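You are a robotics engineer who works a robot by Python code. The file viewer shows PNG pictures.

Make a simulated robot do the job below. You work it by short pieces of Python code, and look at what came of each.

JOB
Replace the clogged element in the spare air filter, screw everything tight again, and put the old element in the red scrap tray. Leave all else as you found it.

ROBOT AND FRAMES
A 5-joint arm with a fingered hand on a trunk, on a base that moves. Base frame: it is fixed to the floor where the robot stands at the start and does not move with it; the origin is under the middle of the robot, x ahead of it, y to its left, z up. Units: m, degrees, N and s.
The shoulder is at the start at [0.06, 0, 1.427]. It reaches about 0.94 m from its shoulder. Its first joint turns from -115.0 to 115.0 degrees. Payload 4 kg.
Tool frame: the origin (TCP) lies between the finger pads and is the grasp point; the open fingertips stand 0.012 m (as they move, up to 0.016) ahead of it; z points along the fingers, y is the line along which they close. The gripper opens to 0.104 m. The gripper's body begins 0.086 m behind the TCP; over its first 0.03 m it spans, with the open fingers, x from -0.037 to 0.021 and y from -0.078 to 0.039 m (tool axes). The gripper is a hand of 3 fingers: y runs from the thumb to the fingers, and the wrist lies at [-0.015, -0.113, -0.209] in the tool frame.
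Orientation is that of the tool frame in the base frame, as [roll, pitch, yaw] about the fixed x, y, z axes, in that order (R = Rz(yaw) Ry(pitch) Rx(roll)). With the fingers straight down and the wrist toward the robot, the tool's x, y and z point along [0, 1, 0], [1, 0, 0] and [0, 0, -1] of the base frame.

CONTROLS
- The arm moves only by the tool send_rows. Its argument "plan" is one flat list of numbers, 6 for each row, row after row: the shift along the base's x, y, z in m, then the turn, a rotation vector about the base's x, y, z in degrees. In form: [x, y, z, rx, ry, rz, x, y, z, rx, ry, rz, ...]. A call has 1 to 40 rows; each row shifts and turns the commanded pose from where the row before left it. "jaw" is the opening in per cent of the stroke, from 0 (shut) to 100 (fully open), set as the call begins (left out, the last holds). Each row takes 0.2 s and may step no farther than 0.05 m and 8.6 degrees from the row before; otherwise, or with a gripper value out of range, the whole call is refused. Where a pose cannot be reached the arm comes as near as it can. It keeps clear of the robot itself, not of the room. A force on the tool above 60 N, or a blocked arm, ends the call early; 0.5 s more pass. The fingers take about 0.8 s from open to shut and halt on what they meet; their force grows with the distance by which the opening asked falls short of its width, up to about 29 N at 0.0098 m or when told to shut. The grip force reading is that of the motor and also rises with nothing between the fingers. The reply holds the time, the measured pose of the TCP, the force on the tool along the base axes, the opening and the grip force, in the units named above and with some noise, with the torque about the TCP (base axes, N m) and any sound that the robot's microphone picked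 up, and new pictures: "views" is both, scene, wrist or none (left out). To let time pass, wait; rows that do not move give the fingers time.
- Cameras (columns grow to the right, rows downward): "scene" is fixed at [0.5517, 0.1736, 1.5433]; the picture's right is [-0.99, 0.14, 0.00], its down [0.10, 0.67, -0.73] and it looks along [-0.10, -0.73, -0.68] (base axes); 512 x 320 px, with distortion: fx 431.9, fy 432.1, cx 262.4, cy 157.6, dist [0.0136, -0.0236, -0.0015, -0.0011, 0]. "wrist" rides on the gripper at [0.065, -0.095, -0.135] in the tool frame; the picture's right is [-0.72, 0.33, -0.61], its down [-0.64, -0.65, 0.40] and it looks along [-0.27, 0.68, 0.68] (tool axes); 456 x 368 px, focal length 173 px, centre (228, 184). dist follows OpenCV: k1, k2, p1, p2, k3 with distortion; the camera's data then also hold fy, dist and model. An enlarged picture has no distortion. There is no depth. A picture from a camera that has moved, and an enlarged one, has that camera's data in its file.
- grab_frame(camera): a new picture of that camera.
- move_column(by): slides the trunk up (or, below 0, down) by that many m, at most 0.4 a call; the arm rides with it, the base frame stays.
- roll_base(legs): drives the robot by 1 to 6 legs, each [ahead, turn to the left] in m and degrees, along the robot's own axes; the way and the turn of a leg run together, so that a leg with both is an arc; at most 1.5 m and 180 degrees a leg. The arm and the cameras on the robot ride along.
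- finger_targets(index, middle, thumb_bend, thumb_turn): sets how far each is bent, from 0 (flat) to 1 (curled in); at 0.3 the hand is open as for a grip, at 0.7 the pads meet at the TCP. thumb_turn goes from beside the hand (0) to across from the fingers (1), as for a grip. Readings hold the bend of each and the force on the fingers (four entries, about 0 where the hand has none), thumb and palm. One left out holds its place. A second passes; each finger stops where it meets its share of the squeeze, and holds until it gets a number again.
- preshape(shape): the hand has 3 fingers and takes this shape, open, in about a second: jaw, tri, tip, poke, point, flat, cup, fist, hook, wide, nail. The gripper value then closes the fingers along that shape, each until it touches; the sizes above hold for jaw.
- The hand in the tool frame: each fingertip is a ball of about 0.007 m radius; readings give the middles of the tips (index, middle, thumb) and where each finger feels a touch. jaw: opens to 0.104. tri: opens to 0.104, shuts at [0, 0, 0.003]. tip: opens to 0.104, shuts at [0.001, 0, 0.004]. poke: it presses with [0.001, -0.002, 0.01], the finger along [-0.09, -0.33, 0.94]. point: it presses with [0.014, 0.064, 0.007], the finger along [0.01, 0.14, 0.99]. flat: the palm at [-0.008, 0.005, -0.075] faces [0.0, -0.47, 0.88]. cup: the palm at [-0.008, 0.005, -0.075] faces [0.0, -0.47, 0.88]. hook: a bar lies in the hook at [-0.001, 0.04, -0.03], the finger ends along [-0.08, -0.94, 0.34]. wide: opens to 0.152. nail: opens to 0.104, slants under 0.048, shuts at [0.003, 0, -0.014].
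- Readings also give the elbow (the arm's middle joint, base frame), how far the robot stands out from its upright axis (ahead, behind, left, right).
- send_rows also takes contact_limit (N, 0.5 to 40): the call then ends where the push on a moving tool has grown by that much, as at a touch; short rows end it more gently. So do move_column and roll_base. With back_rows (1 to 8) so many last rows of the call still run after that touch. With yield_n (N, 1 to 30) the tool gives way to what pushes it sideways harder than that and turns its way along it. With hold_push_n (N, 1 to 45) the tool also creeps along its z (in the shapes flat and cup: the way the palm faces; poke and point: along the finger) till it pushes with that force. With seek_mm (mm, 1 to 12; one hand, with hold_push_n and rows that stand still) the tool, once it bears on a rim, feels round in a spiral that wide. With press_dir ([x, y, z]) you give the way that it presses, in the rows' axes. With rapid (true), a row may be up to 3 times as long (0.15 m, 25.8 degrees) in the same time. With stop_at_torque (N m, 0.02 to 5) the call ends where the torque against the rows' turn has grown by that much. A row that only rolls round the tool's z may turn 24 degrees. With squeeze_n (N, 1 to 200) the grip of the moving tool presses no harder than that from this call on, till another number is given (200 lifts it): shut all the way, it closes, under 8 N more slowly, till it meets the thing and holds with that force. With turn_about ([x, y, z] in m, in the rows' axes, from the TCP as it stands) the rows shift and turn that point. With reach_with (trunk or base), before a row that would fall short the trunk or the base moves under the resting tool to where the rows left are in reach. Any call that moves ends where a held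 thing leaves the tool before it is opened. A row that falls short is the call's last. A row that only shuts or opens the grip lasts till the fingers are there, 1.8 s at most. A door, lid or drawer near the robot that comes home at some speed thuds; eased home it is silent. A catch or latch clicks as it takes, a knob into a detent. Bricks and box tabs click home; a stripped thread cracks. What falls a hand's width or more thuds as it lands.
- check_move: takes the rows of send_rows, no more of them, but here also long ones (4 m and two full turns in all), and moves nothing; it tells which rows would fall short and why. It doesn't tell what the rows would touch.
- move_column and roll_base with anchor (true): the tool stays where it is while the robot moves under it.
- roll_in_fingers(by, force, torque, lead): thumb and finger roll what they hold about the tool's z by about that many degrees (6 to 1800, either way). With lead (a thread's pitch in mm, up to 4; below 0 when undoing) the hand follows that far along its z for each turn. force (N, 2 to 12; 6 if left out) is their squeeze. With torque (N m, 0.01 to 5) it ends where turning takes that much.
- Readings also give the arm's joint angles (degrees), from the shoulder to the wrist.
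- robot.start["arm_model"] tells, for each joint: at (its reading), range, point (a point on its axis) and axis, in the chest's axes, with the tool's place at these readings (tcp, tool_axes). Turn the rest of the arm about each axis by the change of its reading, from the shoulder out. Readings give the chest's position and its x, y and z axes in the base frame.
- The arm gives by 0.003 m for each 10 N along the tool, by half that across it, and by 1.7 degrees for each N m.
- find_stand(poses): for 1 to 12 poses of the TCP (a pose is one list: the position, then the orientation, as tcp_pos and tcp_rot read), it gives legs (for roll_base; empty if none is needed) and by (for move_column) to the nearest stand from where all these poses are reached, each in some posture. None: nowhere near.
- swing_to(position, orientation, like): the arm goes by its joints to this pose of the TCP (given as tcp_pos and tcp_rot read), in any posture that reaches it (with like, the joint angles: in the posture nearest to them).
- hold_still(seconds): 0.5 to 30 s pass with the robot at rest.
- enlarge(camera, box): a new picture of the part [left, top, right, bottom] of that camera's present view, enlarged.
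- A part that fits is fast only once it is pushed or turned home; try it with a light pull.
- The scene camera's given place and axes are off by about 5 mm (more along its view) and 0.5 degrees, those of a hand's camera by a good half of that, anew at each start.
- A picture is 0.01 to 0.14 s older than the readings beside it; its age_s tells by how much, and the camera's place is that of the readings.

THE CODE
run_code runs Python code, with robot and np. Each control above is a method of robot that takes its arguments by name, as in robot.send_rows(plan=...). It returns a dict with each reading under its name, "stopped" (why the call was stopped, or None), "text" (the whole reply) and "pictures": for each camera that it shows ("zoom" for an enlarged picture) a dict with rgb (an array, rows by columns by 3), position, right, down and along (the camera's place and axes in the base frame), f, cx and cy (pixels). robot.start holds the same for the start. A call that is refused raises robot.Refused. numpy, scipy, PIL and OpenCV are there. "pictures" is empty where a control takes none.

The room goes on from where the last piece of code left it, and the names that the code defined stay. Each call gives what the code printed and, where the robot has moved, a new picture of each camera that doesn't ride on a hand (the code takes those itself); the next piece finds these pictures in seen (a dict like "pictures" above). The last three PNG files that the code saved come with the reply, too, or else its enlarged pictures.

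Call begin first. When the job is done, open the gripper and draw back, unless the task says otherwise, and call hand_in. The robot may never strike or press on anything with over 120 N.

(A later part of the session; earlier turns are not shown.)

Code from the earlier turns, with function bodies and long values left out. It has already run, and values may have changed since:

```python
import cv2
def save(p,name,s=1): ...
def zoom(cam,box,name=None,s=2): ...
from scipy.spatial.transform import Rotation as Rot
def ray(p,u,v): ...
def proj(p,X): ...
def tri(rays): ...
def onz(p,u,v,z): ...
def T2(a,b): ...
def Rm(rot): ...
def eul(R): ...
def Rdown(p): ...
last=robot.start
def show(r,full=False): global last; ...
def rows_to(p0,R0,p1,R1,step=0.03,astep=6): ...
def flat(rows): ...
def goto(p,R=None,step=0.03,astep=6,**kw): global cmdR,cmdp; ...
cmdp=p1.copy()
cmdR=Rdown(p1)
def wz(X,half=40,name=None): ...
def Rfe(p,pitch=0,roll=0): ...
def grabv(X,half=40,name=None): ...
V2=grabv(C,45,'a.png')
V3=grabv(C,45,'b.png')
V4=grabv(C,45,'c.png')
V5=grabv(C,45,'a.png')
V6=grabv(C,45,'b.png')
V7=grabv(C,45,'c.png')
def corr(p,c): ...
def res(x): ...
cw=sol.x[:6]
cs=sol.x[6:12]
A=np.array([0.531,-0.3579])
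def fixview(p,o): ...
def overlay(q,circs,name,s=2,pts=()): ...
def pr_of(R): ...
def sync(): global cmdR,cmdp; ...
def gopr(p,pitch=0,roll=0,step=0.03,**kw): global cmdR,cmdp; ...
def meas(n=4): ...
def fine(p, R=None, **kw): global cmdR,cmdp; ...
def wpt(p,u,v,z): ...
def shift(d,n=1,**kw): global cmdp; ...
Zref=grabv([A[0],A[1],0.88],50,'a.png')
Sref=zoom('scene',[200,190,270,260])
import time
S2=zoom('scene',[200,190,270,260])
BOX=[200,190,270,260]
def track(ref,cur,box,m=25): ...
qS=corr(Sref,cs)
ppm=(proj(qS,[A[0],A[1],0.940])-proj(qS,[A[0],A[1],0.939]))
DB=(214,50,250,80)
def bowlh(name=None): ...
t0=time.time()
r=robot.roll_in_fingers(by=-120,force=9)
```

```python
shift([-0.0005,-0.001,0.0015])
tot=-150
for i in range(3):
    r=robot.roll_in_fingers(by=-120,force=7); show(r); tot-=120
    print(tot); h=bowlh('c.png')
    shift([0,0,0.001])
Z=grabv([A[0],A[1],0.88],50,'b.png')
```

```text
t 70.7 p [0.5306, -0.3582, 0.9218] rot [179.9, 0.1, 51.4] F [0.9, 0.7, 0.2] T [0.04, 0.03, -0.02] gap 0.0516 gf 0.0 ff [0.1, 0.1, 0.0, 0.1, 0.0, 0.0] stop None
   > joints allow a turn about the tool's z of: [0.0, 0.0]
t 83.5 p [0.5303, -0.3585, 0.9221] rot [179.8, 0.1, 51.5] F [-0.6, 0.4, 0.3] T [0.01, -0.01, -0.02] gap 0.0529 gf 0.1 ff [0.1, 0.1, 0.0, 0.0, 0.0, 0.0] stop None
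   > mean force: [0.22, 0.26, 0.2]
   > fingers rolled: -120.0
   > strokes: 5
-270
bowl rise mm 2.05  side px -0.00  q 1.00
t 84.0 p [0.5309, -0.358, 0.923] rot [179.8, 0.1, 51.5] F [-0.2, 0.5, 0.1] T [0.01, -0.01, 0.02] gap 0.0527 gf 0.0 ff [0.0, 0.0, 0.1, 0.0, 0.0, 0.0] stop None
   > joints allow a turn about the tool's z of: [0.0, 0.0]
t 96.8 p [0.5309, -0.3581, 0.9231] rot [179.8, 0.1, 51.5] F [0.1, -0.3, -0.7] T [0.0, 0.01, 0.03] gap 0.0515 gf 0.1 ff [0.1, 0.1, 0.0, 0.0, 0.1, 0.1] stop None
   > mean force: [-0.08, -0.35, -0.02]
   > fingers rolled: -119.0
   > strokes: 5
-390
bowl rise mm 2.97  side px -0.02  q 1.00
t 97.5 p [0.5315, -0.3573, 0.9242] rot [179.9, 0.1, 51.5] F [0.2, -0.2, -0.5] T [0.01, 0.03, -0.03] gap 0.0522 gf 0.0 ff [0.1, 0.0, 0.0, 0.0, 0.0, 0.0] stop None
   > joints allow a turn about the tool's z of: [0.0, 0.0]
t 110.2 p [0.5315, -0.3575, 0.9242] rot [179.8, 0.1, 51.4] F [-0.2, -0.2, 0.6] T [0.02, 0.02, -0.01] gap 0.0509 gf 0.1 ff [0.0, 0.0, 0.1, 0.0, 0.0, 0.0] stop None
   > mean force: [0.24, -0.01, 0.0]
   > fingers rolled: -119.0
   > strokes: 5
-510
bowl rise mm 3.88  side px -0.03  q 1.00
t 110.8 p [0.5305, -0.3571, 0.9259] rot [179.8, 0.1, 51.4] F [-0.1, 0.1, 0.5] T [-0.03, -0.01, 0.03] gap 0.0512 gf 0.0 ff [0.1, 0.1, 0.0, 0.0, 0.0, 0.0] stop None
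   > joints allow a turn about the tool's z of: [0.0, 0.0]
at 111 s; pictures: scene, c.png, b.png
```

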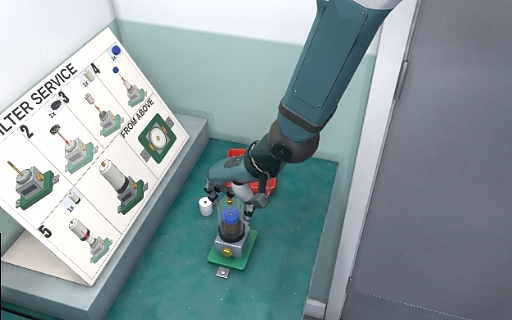

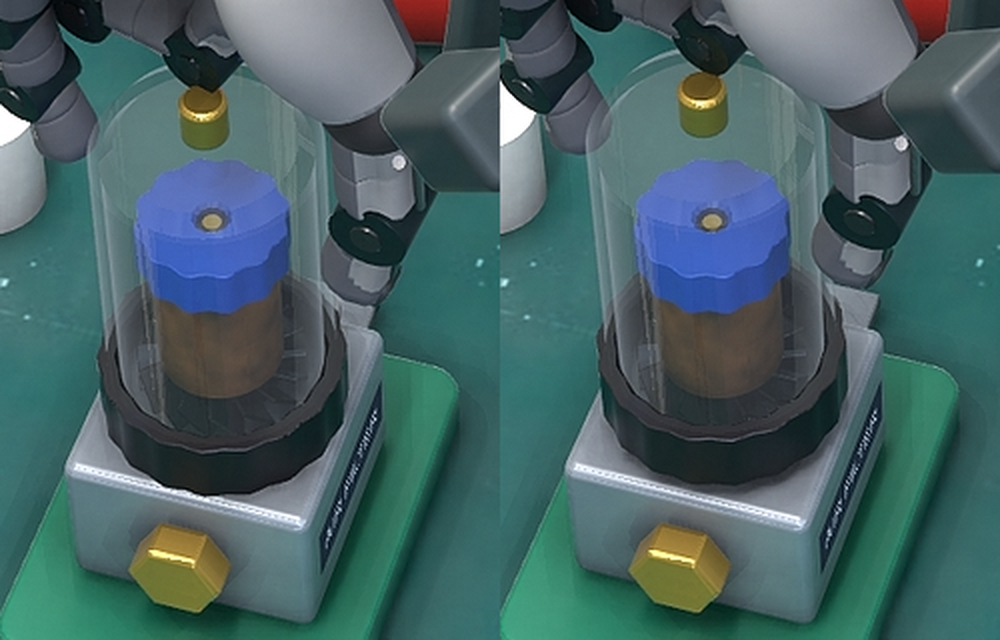

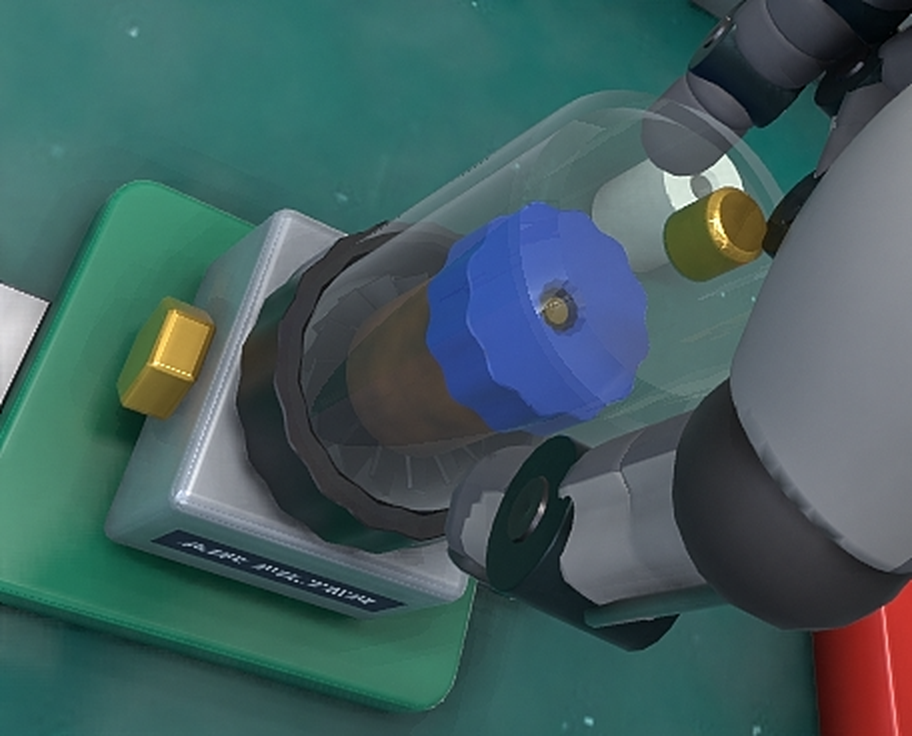

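```python
hp=3.88
for i in range(8):
    r=robot.roll_in_fingers(by=-70,force=6); show(r); tot-=70
    print(tot); h=bowlh('c.png')
    if not (0.25<h-hp<0.9) or r['stopped']: break
    hp=h
    shift([0,0,0.0005])
Z=grabv([A[0],A[1],0.88],50,'b.png')
```

```text
t 122.3 p [0.5308, -0.3574, 0.9257] rot [179.8, 0.1, 51.4] F [0.1, -0.4, -0.3] T [0.0, -0.02, -0.02] gap 0.0521 gf 0.1 ff [0.0, 0.0, 0.0, 0.0, 0.1, 0.0] stop None
   > mean force: [0.28, 0.13, 0.01]
   > fingers rolled: -69.0
   > strokes: 4
-580
bowl rise mm 4.41  side px -0.09  q 1.00
t 122.6 p [0.5308, -0.3573, 0.9257] rot [179.8, 0.1, 51.4] F [0.0, -0.1, -0.2] T [0.0, -0.01, 0.02] gap 0.0529 gf 0.0 ff [0.0, 0.1, 0.1, 0.0, 0.1, 0.1] stop None
   > joints allow a turn about the tool's z of: [0.0, 0.0]
t 133.6 p [0.5308, -0.3573, 0.9257] rot [179.8, 0.1, 51.4] F [0.3, 0.3, -0.5] T [0.01, -0.04, 0.0] gap 0.0511 gf 0.0 ff [0.0, 0.0, 0.0, 0.1, 0.1, 0.0] stop None
   > mean force: [0.42, -0.55, 0.16]
   > fingers rolled: -68.0
   > strokes: 4
-650
bowl rise mm 4.94  side px -0.03  q 1.00
t 134.2 p [0.53, -0.3583, 0.9272] rot [179.8, 0.1, 51.4] F [-0.6, -0.4, -0.3] T [-0.03, 0.01, -0.04] gap 0.0529 gf 0.1 ff [0.0, 0.0, 0.0, 0.0, 0.1, 0.1] stop None
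   > joints allow a turn about the tool's z of: [0.0, 0.0]
t 145.3 p [0.5299, -0.3583, 0.9268] rot [179.8, 0.1, 51.4] F [-0.4, 0.6, -1.0] T [0.04, 0.02, 0.02] gap 0.0518 gf 0.0 ff [0.0, 0.0, 0.1, 0.0, 0.0, 0.0] stop None
   > mean force: [-0.07, -0.36, 0.04]
   > fingers rolled: -68.0
   > strokes: 4
-720
bowl rise mm 5.40  side px -0.10  q 1.00
t 146.0 p [0.5295, -0.358, 0.928] rot [179.8, 0.1, 51.4] F [0.0, -0.7, -0.9] T [-0.01, 0.01, -0.01] gap 0.0529 gf 0.0 ff [0.1, 0.0, 0.0, 0.1, 0.0, 0.0] stop None
   > joints allow a turn about the tool's z of: [0.0, 0.0]
t 156.9 p [0.529, -0.3576, 0.9277] rot [179.8, 0.1, 51.4] F [0.6, 0.5, -0.5] T [0.02, 0.01, 0.01] gap 0.0512 gf 0.0 ff [0.1, 0.1, 0.1, 0.0, 0.0, 0.1] stop None
   > mean force: [0.41, -0.45, -0.19]
   > fingers rolled: -69.0
   > strokes: 4
-790
bowl rise mm 5.93  side px -0.16  q 1.00
t 157.2 p [0.5291, -0.3576, 0.9277] rot [179.8, 0.1, 51.4] F [-0.8, 0.6, -0.7] T [0.0, -0.04, 0.02] gap 0.0535 gf 0.0 ff [0.0, 0.0, 0.0, 0.0, 0.0, 0.0] stop None
   > joints allow a turn about the tool's z of: [0.0, 0.0]
t 166.2 p [0.5296, -0.357, 0.927] rot [179.9, 0.1, 51.4] F [0.9, -0.6, 0.3] T [0.0, -0.01, -0.02] gap 0.0523 gf 0.0 ff [0.0, 0.1, 0.0, 0.0, 0.1, 0.1] stop None
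   > mean force: [0.49, -1.05, -0.01]
   > fingers rolled: -69.0
   > strokes: 3
-860
bowl rise mm 6.39  side px 0.40  q 0.99
t 166.8 p [0.5285, -0.356, 0.9289] rot [179.9, 0.1, 51.4] F [0.9, 0.8, 0.0] T [0.01, 0.01, 0.0] gap 0.0531 gf 0.1 ff [0.1, 0.1, 0.1, 0.1, 0.0, 0.0] stop None
   > joints allow a turn about the tool's z of: [0.0, 0.0]
t 175.8 p [0.5284, -0.3559, 0.9287] rot [179.9, 0.1, 51.4] F [-0.4, 0.8, 0.4] T [-0.04, -0.01, -0.04] gap 0.0522 gf 0.0 ff [0.0, 0.0, 0.1, 0.1, 0.0, 0.1] stop None
   > mean force: [0.24, -0.09, 0.08]
   > fingers rolled: -69.0
   > strokes: 3
-930
bowl rise mm 6.24  side px 0.76  q 1.00
at 176 s; pictures: scene, c.png, b.png
```

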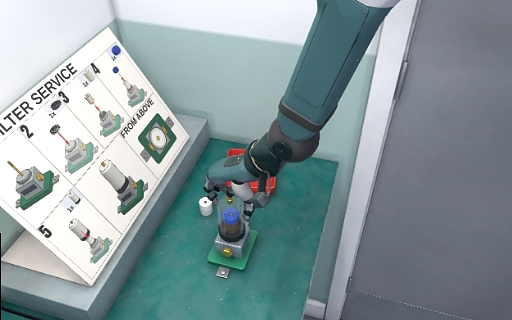

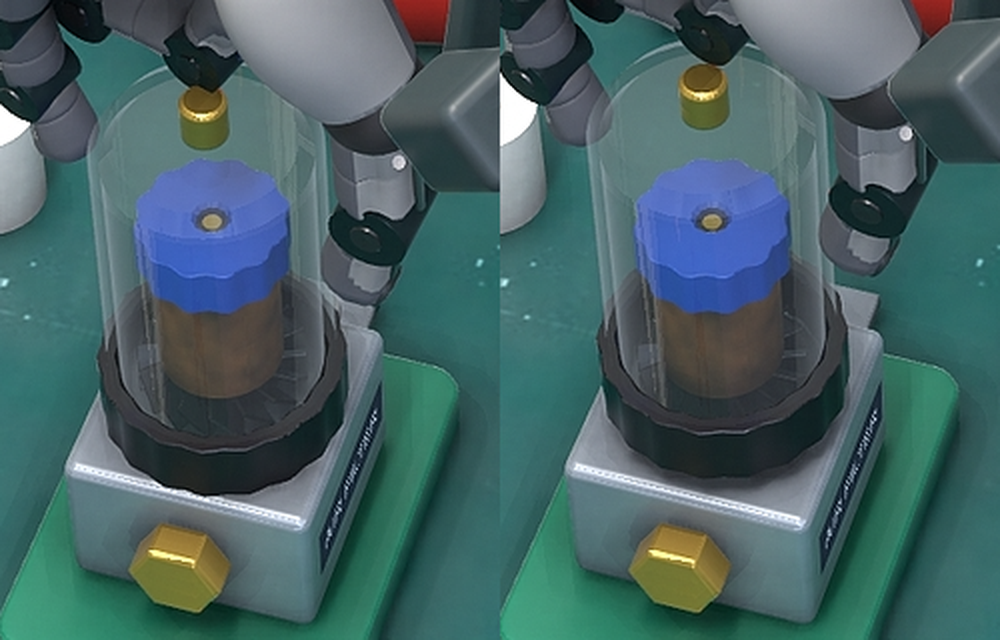

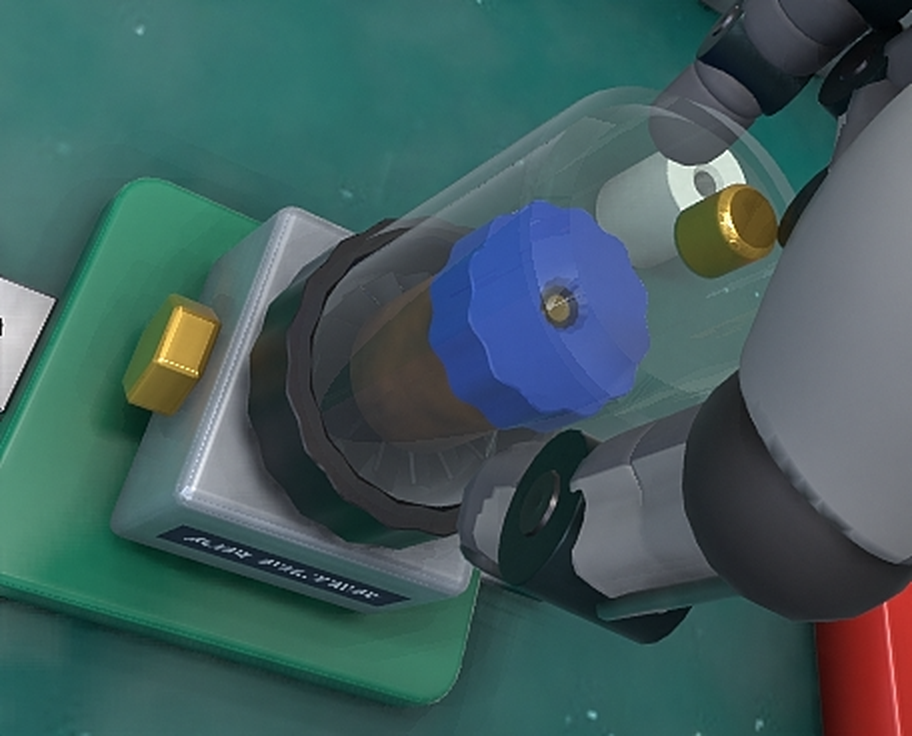

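```python
A=np.array([0.5306,-0.3577])
def cur():
    global cmdp,cmdR,last
    h=robot.hold_still(seconds=0.5); last=h; cmdp=np.array(h['tcp_pos']); cmdR=Rm(h['tcp_rot']); return cmdp.copy()
def servo(p,tol=0.0006,it=5,gain=0.7):
    p=np.array(p,float)
    for i in range(it):
        c=cur(); e=p-c
        if np.abs(e).max()<tol: break
        rv=Rot.from_matrix(Rdown(p)@cmdR.T).as_rotvec(degrees=True)
        g=gain if np.linalg.norm(e)<0.004 else 0.9
        n=int(np.ceil(np.linalg.norm(e)/0.004))
        robot.send_rows(plan=flat([list(e*g/n)+list(rv*g/n)]*n))
    else: c=cur()
    print('servo',c,'err mm',np.round((c-p)*1000,1),last['tcp_rot'],'its',i); return c
shift([0,0,0],n=1,jaw=58)
servo([A[0],A[1],0.927])
shift([0,0,0],n=3,jaw=0,squeeze_n=10); meas(1)
r=shift([0,0,0.008],n=4,contact_limit=4)
bowlh('c.png')
```

```text
t 176.8 p [0.5284, -0.3559, 0.9287] rot [179.9, 0.1, 51.4] F [-0.7, 1.1, -0.5] T [-0.03, 0.0, 0.0] gap 0.0598 gf 0.0 ff [0.0, 0.1, 0.0, 0.0, 0.0, 0.0] stop None
   > mean force: [0.0, 0.16, -0.21]
   > joints allow a turn about the tool's z of: [0.0, 0.0]
servo [ 0.5321 -0.3592  0.9277] err mm [ 1.5 -1.5  0.7] [179.9, 0.1, 51.5] its 4
t 184.0 p [0.532, -0.3592, 0.9275] rot [179.9, 0.1, 51.5] F [-1.1, 1.3, -0.9] T [0.01, 0.02, 0.01] gap 0.0413 gf 10.2 ff [9.9, 0.0, 0.0, 0.0, 10.0, 0.1] stop None
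   > mean force: [0.01, 0.1, 0.0]
   > touch: [[0.0006, 0.024, 0.0037], -, [-0.0003, -0.0254, 0.003]]
   > joints allow a turn about the tool's z of: [0.0, 0.0]
mean p [ 0.532  -0.3592  0.9276] sd [0. 0. 0.] rot [179.9   0.1  51.5] F [-0.3  0.8  0. ] T [ 0.01 -0.02  0.  ] gap 0.0412 tips [[0.0003, 0.0268, 0.0036], [-0.009, -0.0026, -0.0576], [0.0, -0.0297, 0.0023]] ff [9.9, 0.0, 0.0, 0.1, 9.9, 0.0]
t 185.7 p [0.5318, -0.3585, 0.9366] rot [179.9, 0.2, 51.5] F [0.2, 0.0, -1.0] T [0.0, 0.0, -0.04] gap 0.0412 gf 9.9 ff [9.8, 0.0, 0.0, 0.0, 9.8, 0.1] stop None
   > touch: [[0.0004, 0.0217, 0.0041], -, [-0.0001, -0.0253, 0.0033]]
   > joints allow a turn about the tool's z of: [0.0, 0.0]
bowl rise mm 15.21  side px 1.34  q 0.97
at 186 s; pictures: scene, c.png
```

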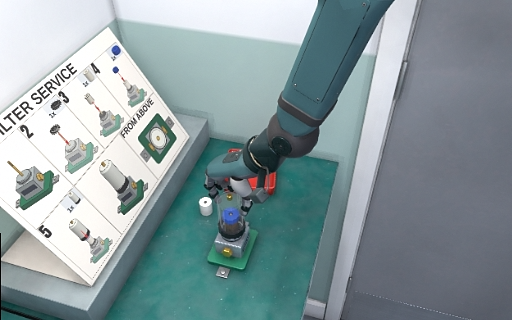

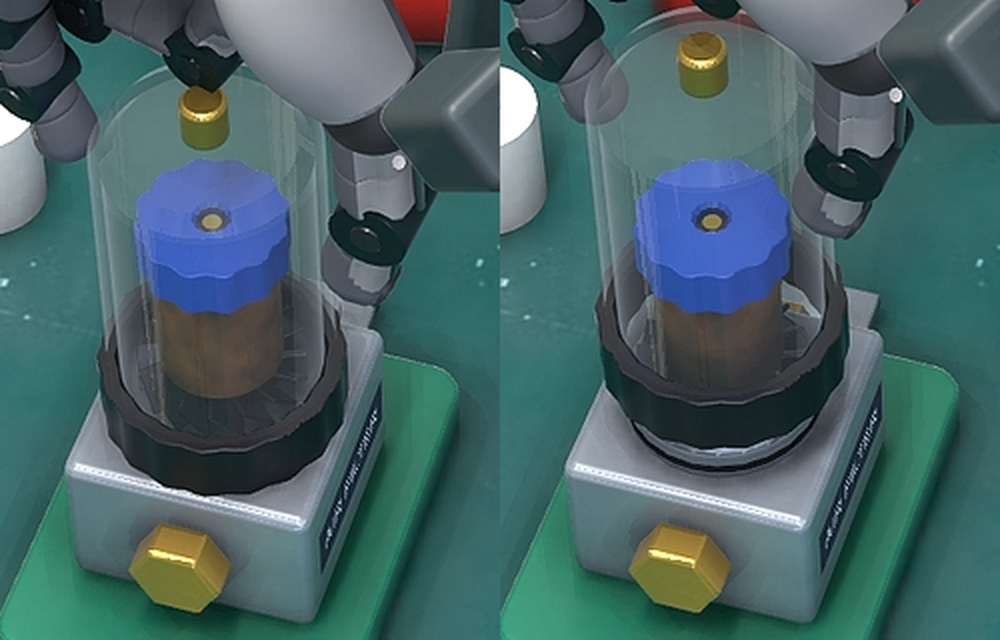

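```python
cur()
r=goto([0.5318,-0.3585,1.012],step=0.008,contact_limit=4)
zoom('scene',[180,140,300,260],'a.png')
if not r['stopped']:
    BP=np.array([0.645,-0.255])
    goto([BP[0],BP[1],1.012],step=0.015)
    goto([BP[0],BP[1],0.895],step=0.015)
    zoom('scene',[120,200,260,320],'b.png')
    Z=grabv([BP[0],BP[1],0.85],70,'c.png')
```

```text
t 189.6 p [0.5317, -0.3593, 1.0114] rot [-179.9, -0.1, 51.0] F [0.2, 0.2, -0.4] T [-0.02, -0.02, 0.03] gap 0.041 gf 10.2 ff [9.7, 0.1, 0.0, 0.0, 9.7, 0.1] stop None
   > touch: [[0.0, 0.0218, 0.0035], -, [-0.0012, -0.0247, 0.0031]]
   > joints allow a turn about the tool's z of: [0.0, 0.0]
t 192.4 p [0.646, -0.2541, 1.011] rot [-179.9, 0.0, 65.0] F [-0.2, -0.5, -1.1] T [-0.02, 0.02, 0.02] gap 0.041 gf 10.4 ff [9.6, 0.1, 0.1, 0.1, 9.7, 0.0] stop None
   > touch: [[-0.0003, 0.0223, 0.0041], -, [-0.0015, -0.0253, 0.003]]
   > joints allow a turn about the tool's z of: [0.0, 0.0]
t 194.4 p [0.6446, -0.2538, 0.8945] rot [-179.8, -0.1, 65.0] F [-0.8, 0.3, -0.8] T [-0.01, 0.01, 0.01] gap 0.041 gf 9.9 ff [9.7, 0.0, 0.1, 0.1, 9.7, 0.1] stop None
   > touch: [[0.0002, 0.0222, 0.0043], -, [-0.0009, -0.0246, 0.0028]]
   > joints allow a turn about the tool's z of: [0.0, 0.0]
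at 195 s; pictures: scene, a.png, b.png, c.png
```

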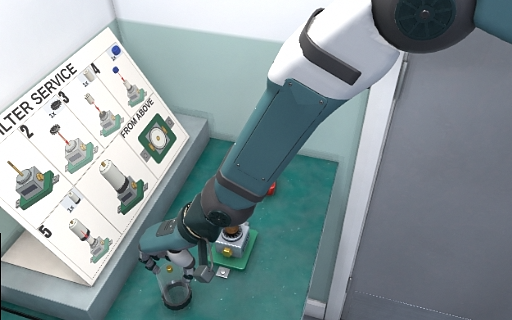

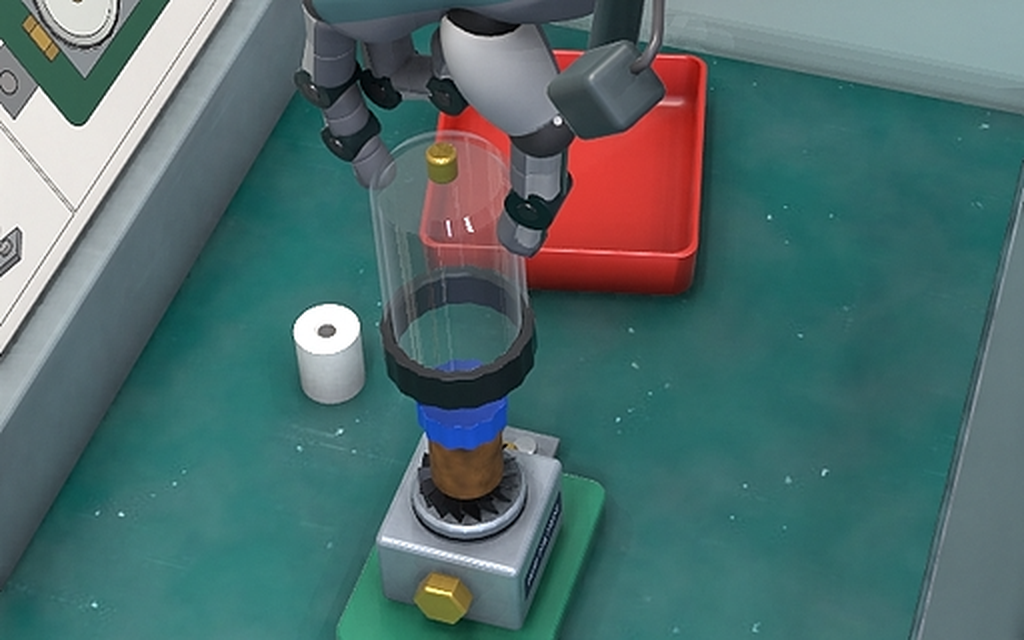

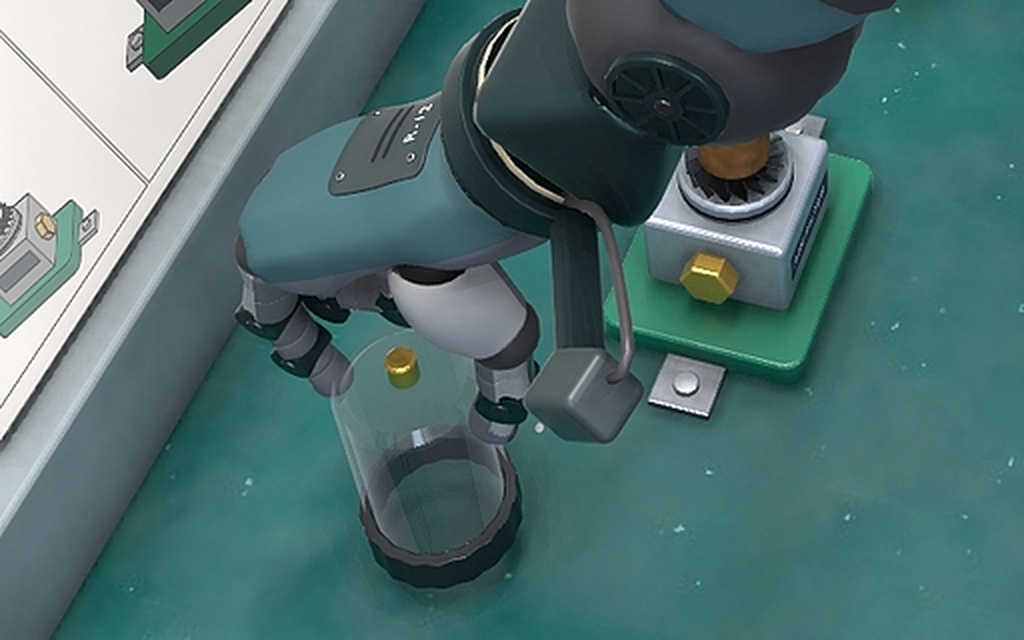

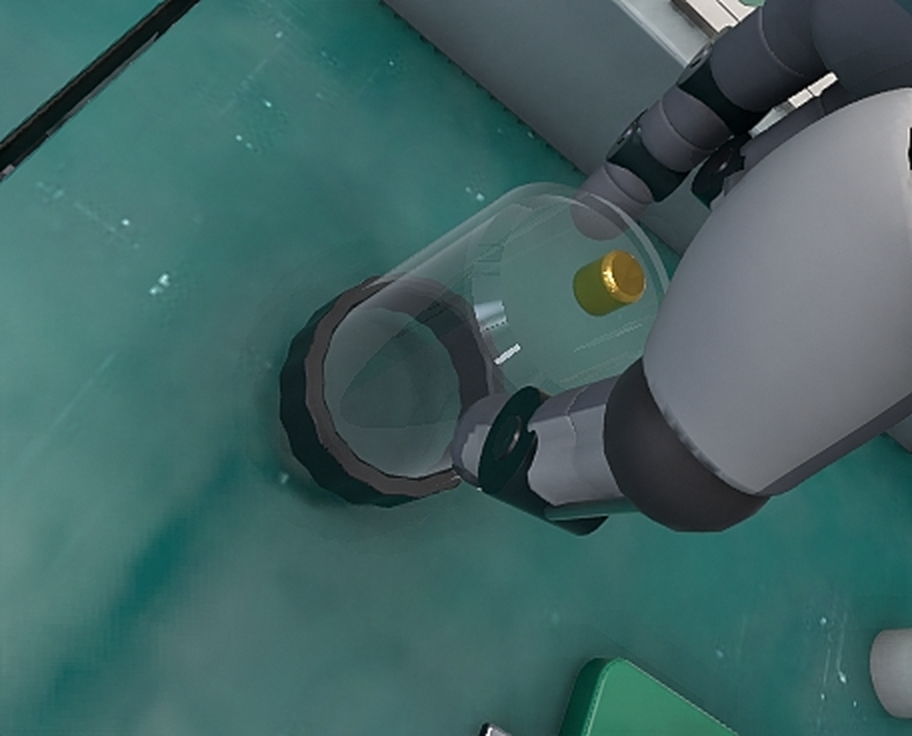

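```python
cur()
goto([BP[0],BP[1],0.878],step=0.004,contact_limit=2.5)
r=shift([0,0,-0.012],n=12,contact_limit=2.0)
meas(2)
```

```text
t 197.2 p [0.644, -0.2549, 0.8788] rot [-179.9, -0.1, 64.9] F [0.4, 0.0, 0.4] T [0.0, -0.04, -0.02] gap 0.0415 gf 10.6 ff [9.9, 0.1, 0.0, 0.1, 10.1, 0.1] stop stopped in row 5: the force on the tool changed by as much as was asked; the commanded pose now lies on the row's line, as far along as the tool got
   > touch: [[-0.0003, 0.0222, 0.004], -, [-0.0009, -0.0245, 0.0027]]
   > joints allow a turn about the tool's z of: [0.0, 0.0]
   > stopped in row 5: the force on the tool changed by as much as was asked; the commanded pose now lies on the row's line, as far along as the tool got
t 198.3 p [0.6451, -0.2553, 0.8787] rot [-179.9, -0.1, 64.9] F [0.1, -0.3, 0.5] T [-0.02, 0.0, -0.03] gap 0.0409 gf 10.4 ff [9.3, 0.0, 0.1, 0.0, 9.2, 0.0] stop stopped in row 3: the force on the tool changed by as much as was asked; the commanded pose now lies on the row's line, as far along as the tool got
   > touch: [[0.0001, 0.0222, 0.0045], -, [-0.0003, -0.025, 0.0022]]
   > joints allow a turn about the tool's z of: [0.0, 0.0]
   > stopped in row 3: the force on the tool changed by as much as was asked; the commanded pose now lies on the row's line, as far along as the tool got
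mean p [ 0.6452 -0.2553  0.8787] sd [0. 0. 0.] rot [-179.9   -0.1   64.9] F [1.15 0.4  0.4 ] T [-0.015 -0.05  -0.01 ] gap 0.0418 tips [[-0.0001, 0.0264, 0.0044], [-0.009, -0.0026, -0.0576], [0.0, -0.0302, 0.0035]] ff [9.9, 0.0, 0.0, 0.0, 9.9, 0.1]
at 199 s; pictures: scene
```

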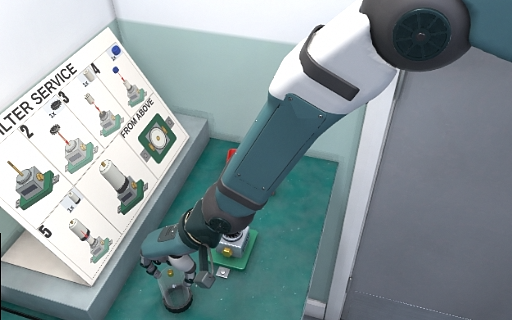

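```python
Sb=zoom('scene',[130,245,230,320],'b.png')
Z=grabv([BP[0],BP[1],0.84],60,'c.png')
B=np.array([0.6452,-0.2553])-0.0015*np.array([0.906,-0.423])
circs=[(B,0.799,0.0265),(B,0.812,0.0265),(B,0.8935,0.005)]
overlay(corr(Sb,cs),circs,'b.png');overlay(corr(Z,cw),circs,'c.png')
```

```text
at 200 s; pictures: scene, b.png, c.png
```

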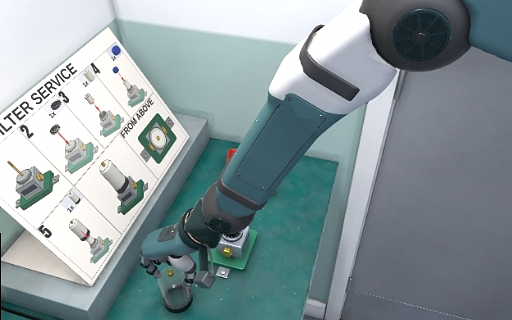

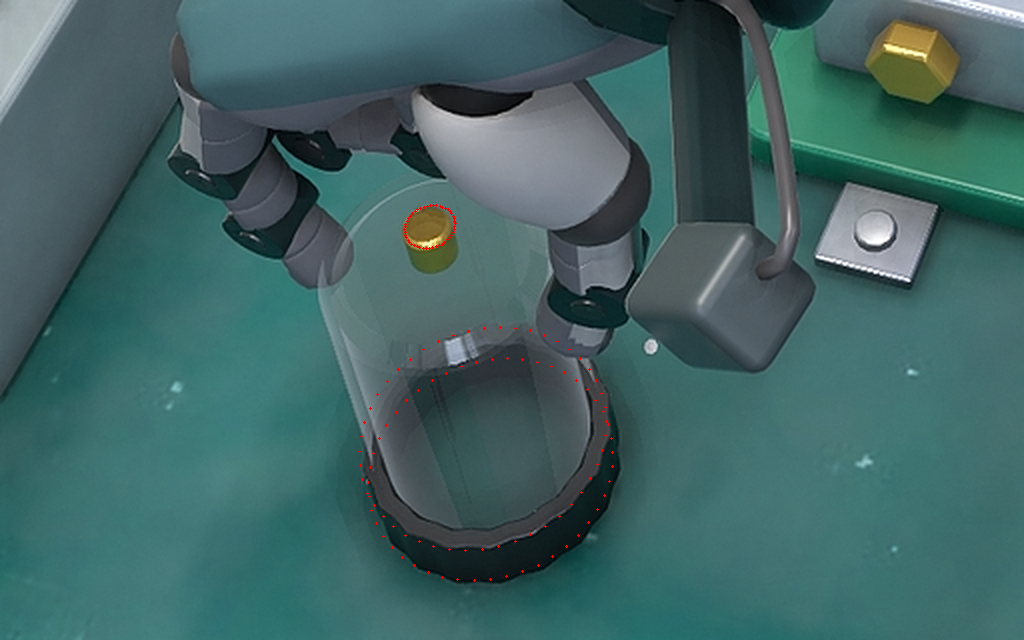

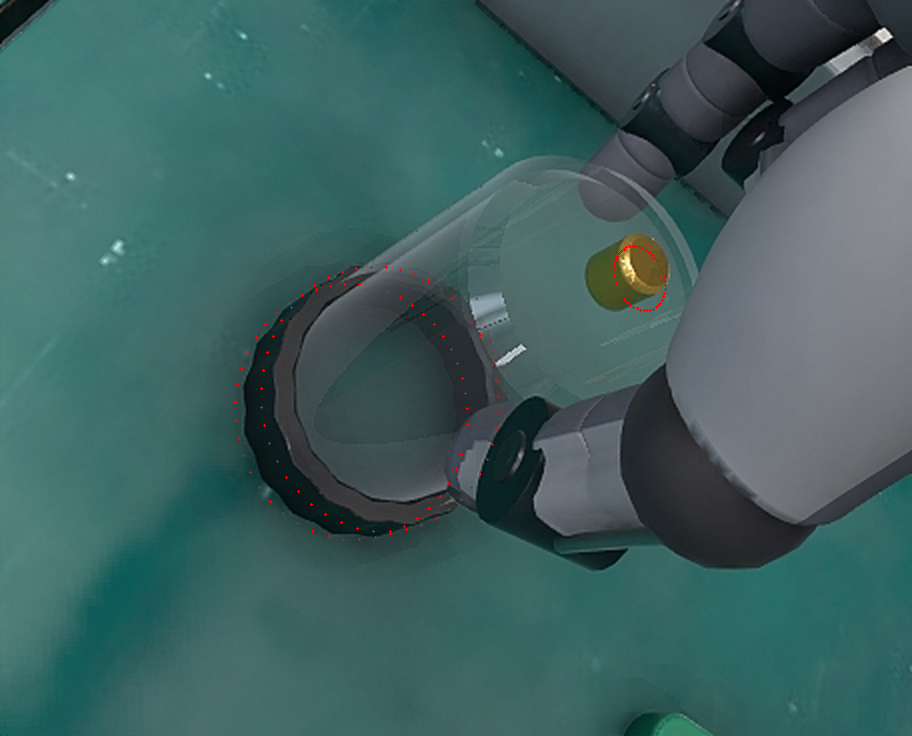

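```python
shift([0,0,0],n=3,jaw=68)
cur()
goto([cmdp[0],cmdp[1],0.97],step=0.015)
goto([0.46,-0.33,0.96])
robot.hold_still(seconds=0.5)
Vn=grabv([A[0],A[1],0.87],36,'a.png')
Snref=zoom('scene',BOX,'b.png')
```

```text
t 201.4 p [0.6452, -0.2552, 0.8783] rot [-179.8, -0.1, 64.9] F [-0.5, 0.2, 0.0] T [-0.01, 0.02, 0.0] gap 0.0727 gf 0.0 ff [0.0, 0.1, 0.0, 0.1, 0.0, 0.0] stop None
   > mean force: [-0.17, -0.03, 0.32]
   > joints allow a turn about the tool's z of: [0.0, 0.0]
t 203.7 p [0.6464, -0.2572, 0.9709] rot [179.8, 0.1, 65.4] F [0.4, -0.1, -0.4] T [0.01, 0.0, 0.01] gap 0.0727 gf 0.1 ff [0.1, 0.0, 0.0, 0.1, 0.0, 0.0] stop None
   > joints allow a turn about the tool's z of: [0.0, 0.0]
t 205.5 p [0.4582, -0.3307, 0.9616] rot [179.7, 0.2, 49.1] F [0.1, 0.8, 0.4] T [0.02, -0.01, 0.01] gap 0.0727 gf 0.2 ff [0.0, 0.1, 0.0, 0.1, 0.0, 0.1] stop None
   > joints allow a turn about the tool's z of: [0.0, 0.0]
at 207 s; pictures: scene, a.png, b.png
```

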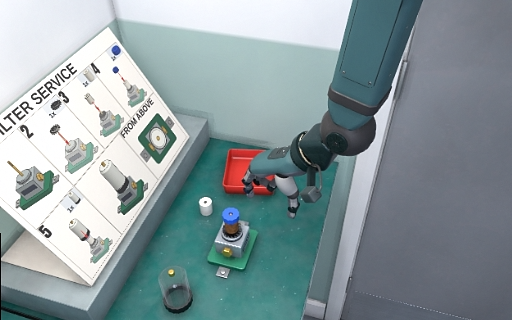

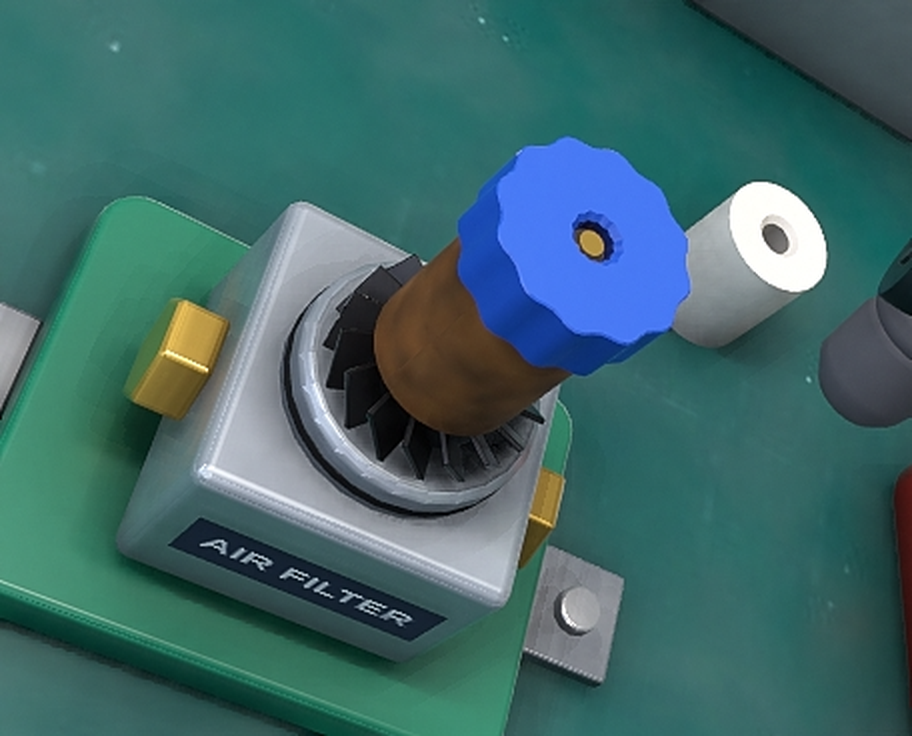

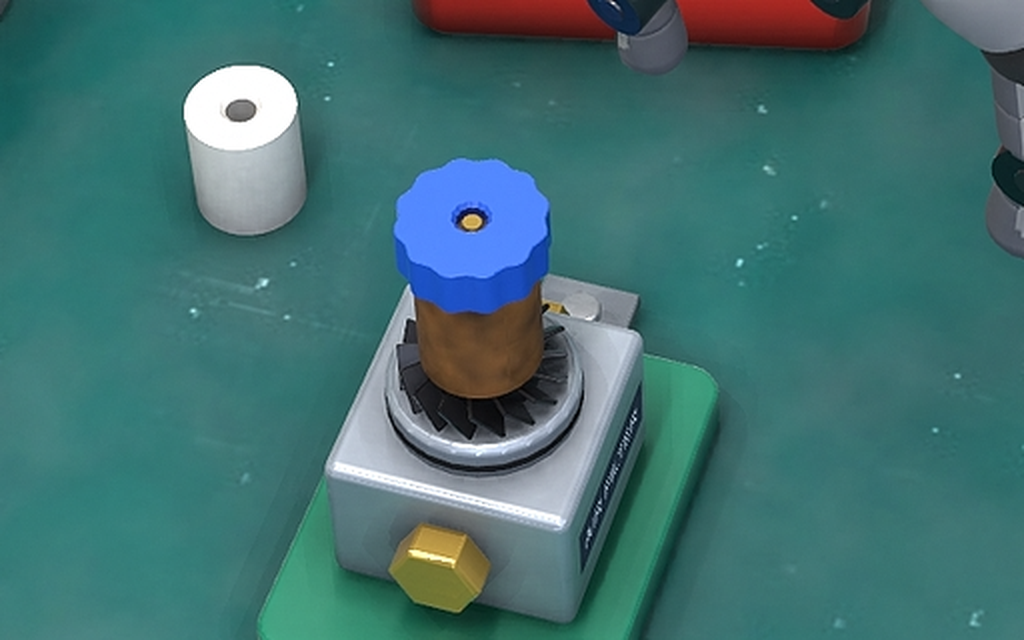

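```python
cur()
goto([A[0],A[1],0.94],jaw=48)
c0=cur(); print(c0, last['joint angles'])
acc=np.zeros(3)
ex=cmdR[:,0];ey=cmdR[:,1]
for nm,d in [('x',ex*0.001)]*3+[('x',-ex*0.001)]*6+[('x',ex*0.001)]*3+[('y',ey*0.001)]*3+[('y',-ey*0.001)]*6+[('y',ey*0.001)]*3:
    r=robot.send_rows(plan=flat([list(d)+[0,0,0],[0]*6,[0]*6])); acc+=d
    m=np.array(r['tcp_pos'])-c0
    print(nm,np.round([acc@ex*1e3,acc@ey*1e3],1),np.round([m@ex*1e3,m@ey*1e3,m[2]*1e3],1),r['joint angles'],r['chest position'])
```

```text
t 208.1 p [0.5328, -0.3589, 0.9395] rot [-179.4, -0.1, 51.1] F [0.3, -0.5, 0.2] T [0.0, 0.02, -0.02] gap 0.054 gf 2.1 ff [0.0, 0.1, 0.0, 0.0, 0.0, 0.0] stop None
   > joints allow a turn about the tool's z of: [0.0, 0.0]
[ 0.5324 -0.3587  0.9399] [38.7, 75.3, 0.0, 87.3, 0.0, -19.2, 0.2]
x [ 1. -0.] [ 0.  -0.9  0.5] [38.6, 75.2, 0.0, 87.4, 0.0, -19.3, 0.2] [0.0015, -0.0004, 1.4265]
x [ 2. -0.] [ 1.4 -2.1  1. ] [38.5, 75.2, 0.0, 87.4, 0.0, -19.2, 0.3] [0.0014, -0.0005, 1.4265]
x [ 3. -0.] [ 4.3 -1.7  0.1] [38.4, 75.1, 0.0, 87.5, 0.0, -19.3, 0.5] [0.0015, -0.0005, 1.4265]
x [2. 0.] [ 2.4 -0.7 -0.3] [38.4, 75.2, 0.0, 87.4, 0.0, -19.3, 0.4] [0.0015, -0.0004, 1.4265]
x [1. 0.] [ 1.6 -0.1  0. ] [38.6, 75.2, 0.0, 87.5, 0.0, -19.3, 0.3] [0.0014, -0.0005, 1.4265]
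x [-0.  0.] [ 1.6 -0.1  0. ] [38.6, 75.2, 0.0, 87.4, 0.0, -19.3, 0.3] [0.0015, -0.0005, 1.4265]
x [-1.  0.] [-0.4 -1.3 -0.9] [38.7, 75.3, 0.0, 87.4, 0.0, -19.3, 0.2] [0.0014, -0.0004, 1.4265]
x [-2.  0.] [-0.4 -1.2 -0.9] [38.7, 75.3, 0.0, 87.4, 0.0, -19.3, 0.2] [0.0015, -0.0005, 1.4265]
x [-3.  0.] [-2.1 -2.1 -0.1] [38.8, 75.3, 0.0, 87.4, 0.0, -19.4, 0.1] [0.0014, -0.0005, 1.4265]
x [-2.  0.] [-0.8 -1.6 -1.1] [38.8, 75.3, 0.0, 87.5, 0.0, -19.5, 0.2] [0.0015, -0.0005, 1.4265]
x [-1.  0.] [-0.9 -0.5 -0.6] [38.7, 75.3, 0.0, 87.3, 0.0, -19.3, 0.2] [0.0015, -0.0005, 1.4265]
x [-0.  0.] [ 0.5 -2.4 -1. ] [38.6, 75.3, 0.0, 87.4, 0.0, -19.4, 0.3] [0.0014, -0.0005, 1.4265]
y [-0.  1.] [ 1.4 -1.6  0.8] [38.6, 75.3, 0.0, 87.3, 0.0, -19.2, 0.3] [0.0015, -0.0005, 1.4265]
y [-0.  2.] [ 1.6 -0.   0.8] [38.6, 75.4, 0.0, 86.9, 0.0, -19.0, 0.3] [0.0014, -0.0004, 1.4265]
y [-0.  3.] [ 0.8  2.1 -0.5] [38.6, 75.5, 0.0, 86.7, 0.0, -18.8, 0.3] [0.0014, -0.0005, 1.4265]
y [-0.  2.] [0.6 0.7 0.9] [38.6, 75.4, 0.0, 86.9, 0.0, -19.0, 0.3] [0.0015, -0.0005, 1.4265]
y [-0.  1.] [ 1.4 -0.5  1.8] [38.6, 75.2, 0.0, 87.2, 0.0, -19.1, 0.3] [0.0014, -0.0005, 1.4265]
y [-0.  0.] [ 0.3 -0.5  0.5] [38.6, 75.1, 0.0, 87.5, 0.0, -19.3, 0.3] [0.0015, -0.0004, 1.4265]
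y [ 0. -1.] [ 0.5 -2.4  0.2] [38.6, 75.1, 0.0, 87.6, 0.0, -19.4, 0.3] [0.0014, -0.0005, 1.4265]
y [ 0. -2.] [ 1.2 -3.6  1.6] [38.6, 75.0, 0.0, 87.9, 0.0, -19.7, 0.3] [0.0015, -0.0004, 1.4265]
y [ 0. -3.] [ 1.1 -3.9  1.1] [38.7, 75.0, 0.0, 88.1, 0.0, -19.8, 0.2] [0.0015, -0.0005, 1.4265]
y [ 0. -2.] [ 1.1 -3.9  1.1] [38.7, 75.0, 0.0, 88.1, 0.0, -19.8, 0.2] [0.0015, -0.0005, 1.4265]
y [ 0. -1.] [ 0.4 -2.   0.3] [38.7, 75.1, 0.0, 87.7, 0.0, -19.5, 0.2] [0.0014, -0.0004, 1.4265]
y [-0.  0.] [ 0.8 -2.3 -0.3] [38.6, 75.2, 0.0, 87.5, 0.0, -19.4, 0.3] [0.0014, -0.0005, 1.4265]
at 226 s; pictures: scene
```

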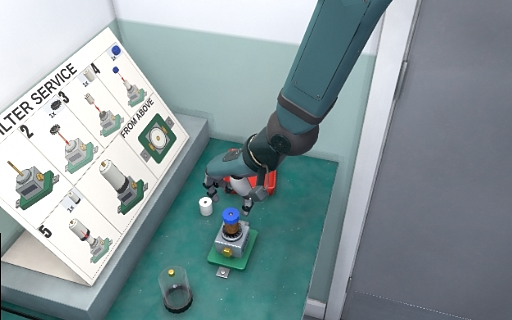

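```python
def cal(n=6,amp=0.001,quiet=False):
    # average the pose reading over small up/down dithers; ends where it began
    global cmdp,cmdR,last
    P=[];Q=[];z=0
    for i in range(n):
        d=amp if i%2==0 else -amp; z+=d
        r=robot.send_rows(plan=[0,0,d,0,0,0]+[0]*12)
        P.append(np.array(r['tcp_pos'])-[0,0,z]);Q.append(Rm(r['tcp_rot']))
    last=r
    cmdp=np.mean(P,0);cmdR=Rot.from_matrix(np.array(Q)).mean().as_matrix()
    if not quiet: print('cal',cmdp,'sd',np.std(P,0),eul(cmdR),r['joint angles'])
    return cmdp.copy()
def go(p,R=None,step=0.03,**kw):
    global cmdp,cmdR
    p=np.array(p,float)
    if R is None: R=Rdown(p)
    p0,Rr0=cmdp.copy(),cmdR.copy()
    rows=rows_to(cmdp,cmdR,p,R,step,6)
    r=robot.send_rows(plan=flat(rows),**kw); show(r)
    if r['stopped']:
        d=p-p0; f=np.clip((np.array(r['tcp_pos'])-p0)@d/(d@d),0,1)
        cmdp=p0+f*d; cmdR=Rot.from_rotvec(f*Rot.from_matrix(R@Rr0.T).as_rotvec()).as_matrix()@Rr0
    else: cmdp,cmdR=p,R
    return r
cal(8)
go([A[0],A[1],0.93]); cal(8)
go([A[0],A[1],0.9055],step=0.005,contact_limit=3); cal(6)
Z=grabv([A[0],A[1],0.895],40,'a.png'); zoom('scene',BOX,'b.png')
```

```text
cal [ 0.5316 -0.3579  0.94  ] sd [0.0006 0.0007 0.0005] [-179.6375   -0.2625   51.2625] [38.6, 75.3, 0.0, 87.4, 0.0, -19.3, 0.3]
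t 232.1 p [0.5299, -0.3571, 0.9297] rot [179.7, 0.0, 51.2] F [0.8, 0.5, 0.4] T [0.01, 0.0, -0.01] gap 0.0489 gf 0.1 ff [0.1, 0.0, 0.0, 0.0, 0.1, 0.0] stop None
   > joints allow a turn about the tool's z of: [0.0, 0.0]
cal [ 0.53   -0.3574  0.9302] sd [0.0006 0.0009 0.0007] [179.7     -0.0375  51.2   ] [38.7, 76.7, 0.0, 86.8, 0.0, -20.9, 0.1]
t 239.1 p [0.5316, -0.3565, 0.9039] rot [-179.7, 0.0, 51.5] F [0.6, -0.4, -0.5] T [-0.01, 0.0, -0.02] gap 0.0489 gf 0.1 ff [0.0, 0.1, 0.0, 0.0, 0.0, 0.0] stop None
   > joints allow a turn about the tool's z of: [0.0, 0.0]
cal [ 0.5315 -0.357   0.9054] sd [0.0002 0.0003 0.0006] [-179.8167    0.       51.4667] [38.7, 80.8, 0.0, 82.6, 0.0, -20.3, 0.0]
at 244 s; pictures: scene, a.png, b.png
```

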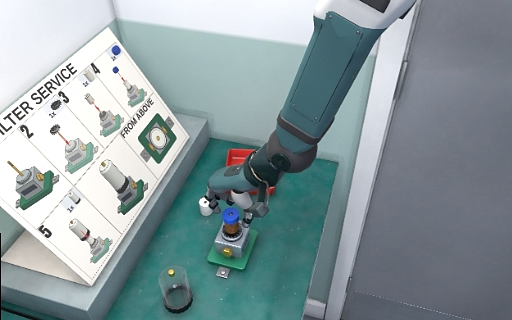

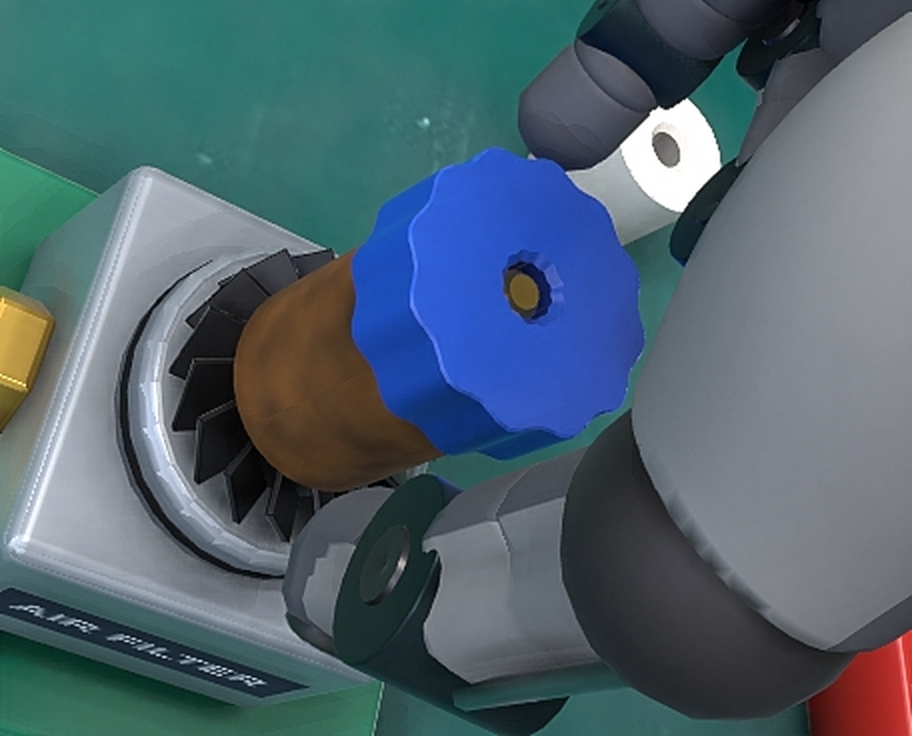

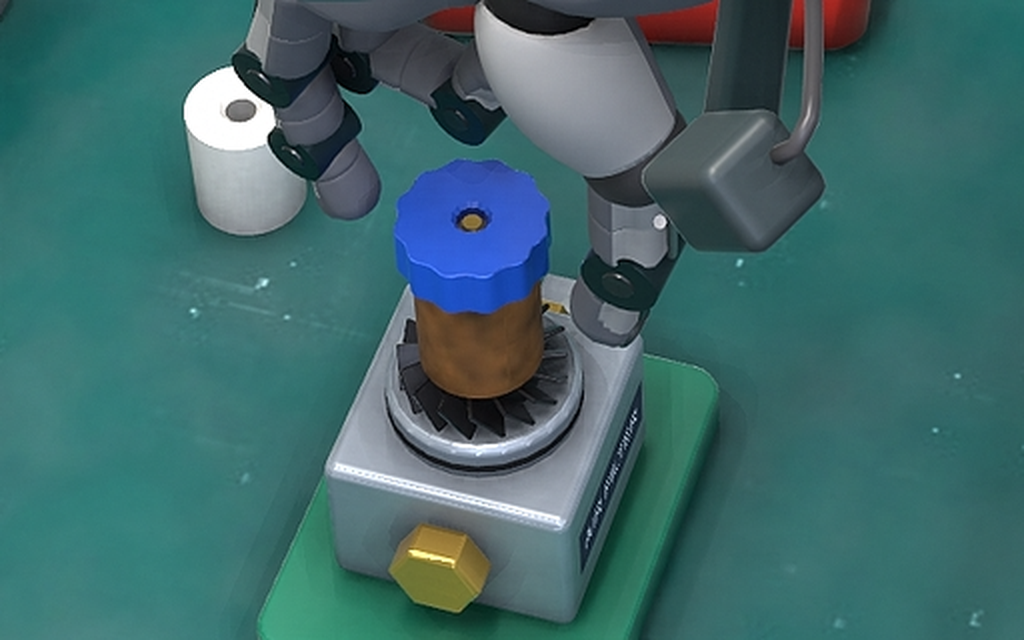

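```python
def intool(p):
    R=Rm(p['rot']); q=dict(p)
    q['position']=R.T@(np.array(p['position'])-p['tcp'])
    for k in ('right','down','along'): q[k]=R.T@np.array(p[k])
    return q
allv=[V2,V3,V4,V5,V6,V7,Zref,Z,Vn]
CT={k:np.mean([intool(v)[k] for v in allv],0) for k in ('position','right','down','along')}
print(CT, np.std([intool(v)['position'] for v in allv],0))
def tv(p):
    q=dict(p); q.update(CT); return corr(q,cw)
def tpt(p,u,v,zt): return onz(tv(p),u/2,v/2,zt)
print('stud in tool',tpt(Z,523,292,0.9054-0.9059))
r=shift([0,0,0],n=3,jaw=0,squeeze_n=4); print(r['fingertips'])
```

```text
{'position': array([ 0.0648, -0.0945, -0.1341]), 'right': array([-0.7188,  0.3262, -0.6139]), 'down': array([-0.641 , -0.6528,  0.4037]), 'along': array([-0.269 ,  0.6837,  0.6783])} [0.0007 0.0007 0.0009]
stud in tool [-0.0006  0.0023 -0.0005]
t 245.8 p [0.5311, -0.3584, 0.9051] rot [-179.9, 0.0, 51.4] F [1.9, -0.6, 0.2] T [-0.04, -0.02, 0.03] gap 0.0252 gf 3.8 ff [6.1, 0.0, 0.1, 0.0, 3.8, 0.0] stop None
   > mean force: [0.82, -0.48, 0.22]
   > touch: [[0.0006, 0.0155, 0.0039], -, [-0.0001, -0.0166, 0.0035]]
   > joints allow a turn about the tool's z of: [0.0, 0.0]
[[0.0005, 0.019, 0.0041], [-0.0086, -0.0029, -0.0539], [-0.0009, -0.0225, 0.0031]]
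at 246 s; pictures: scene
```

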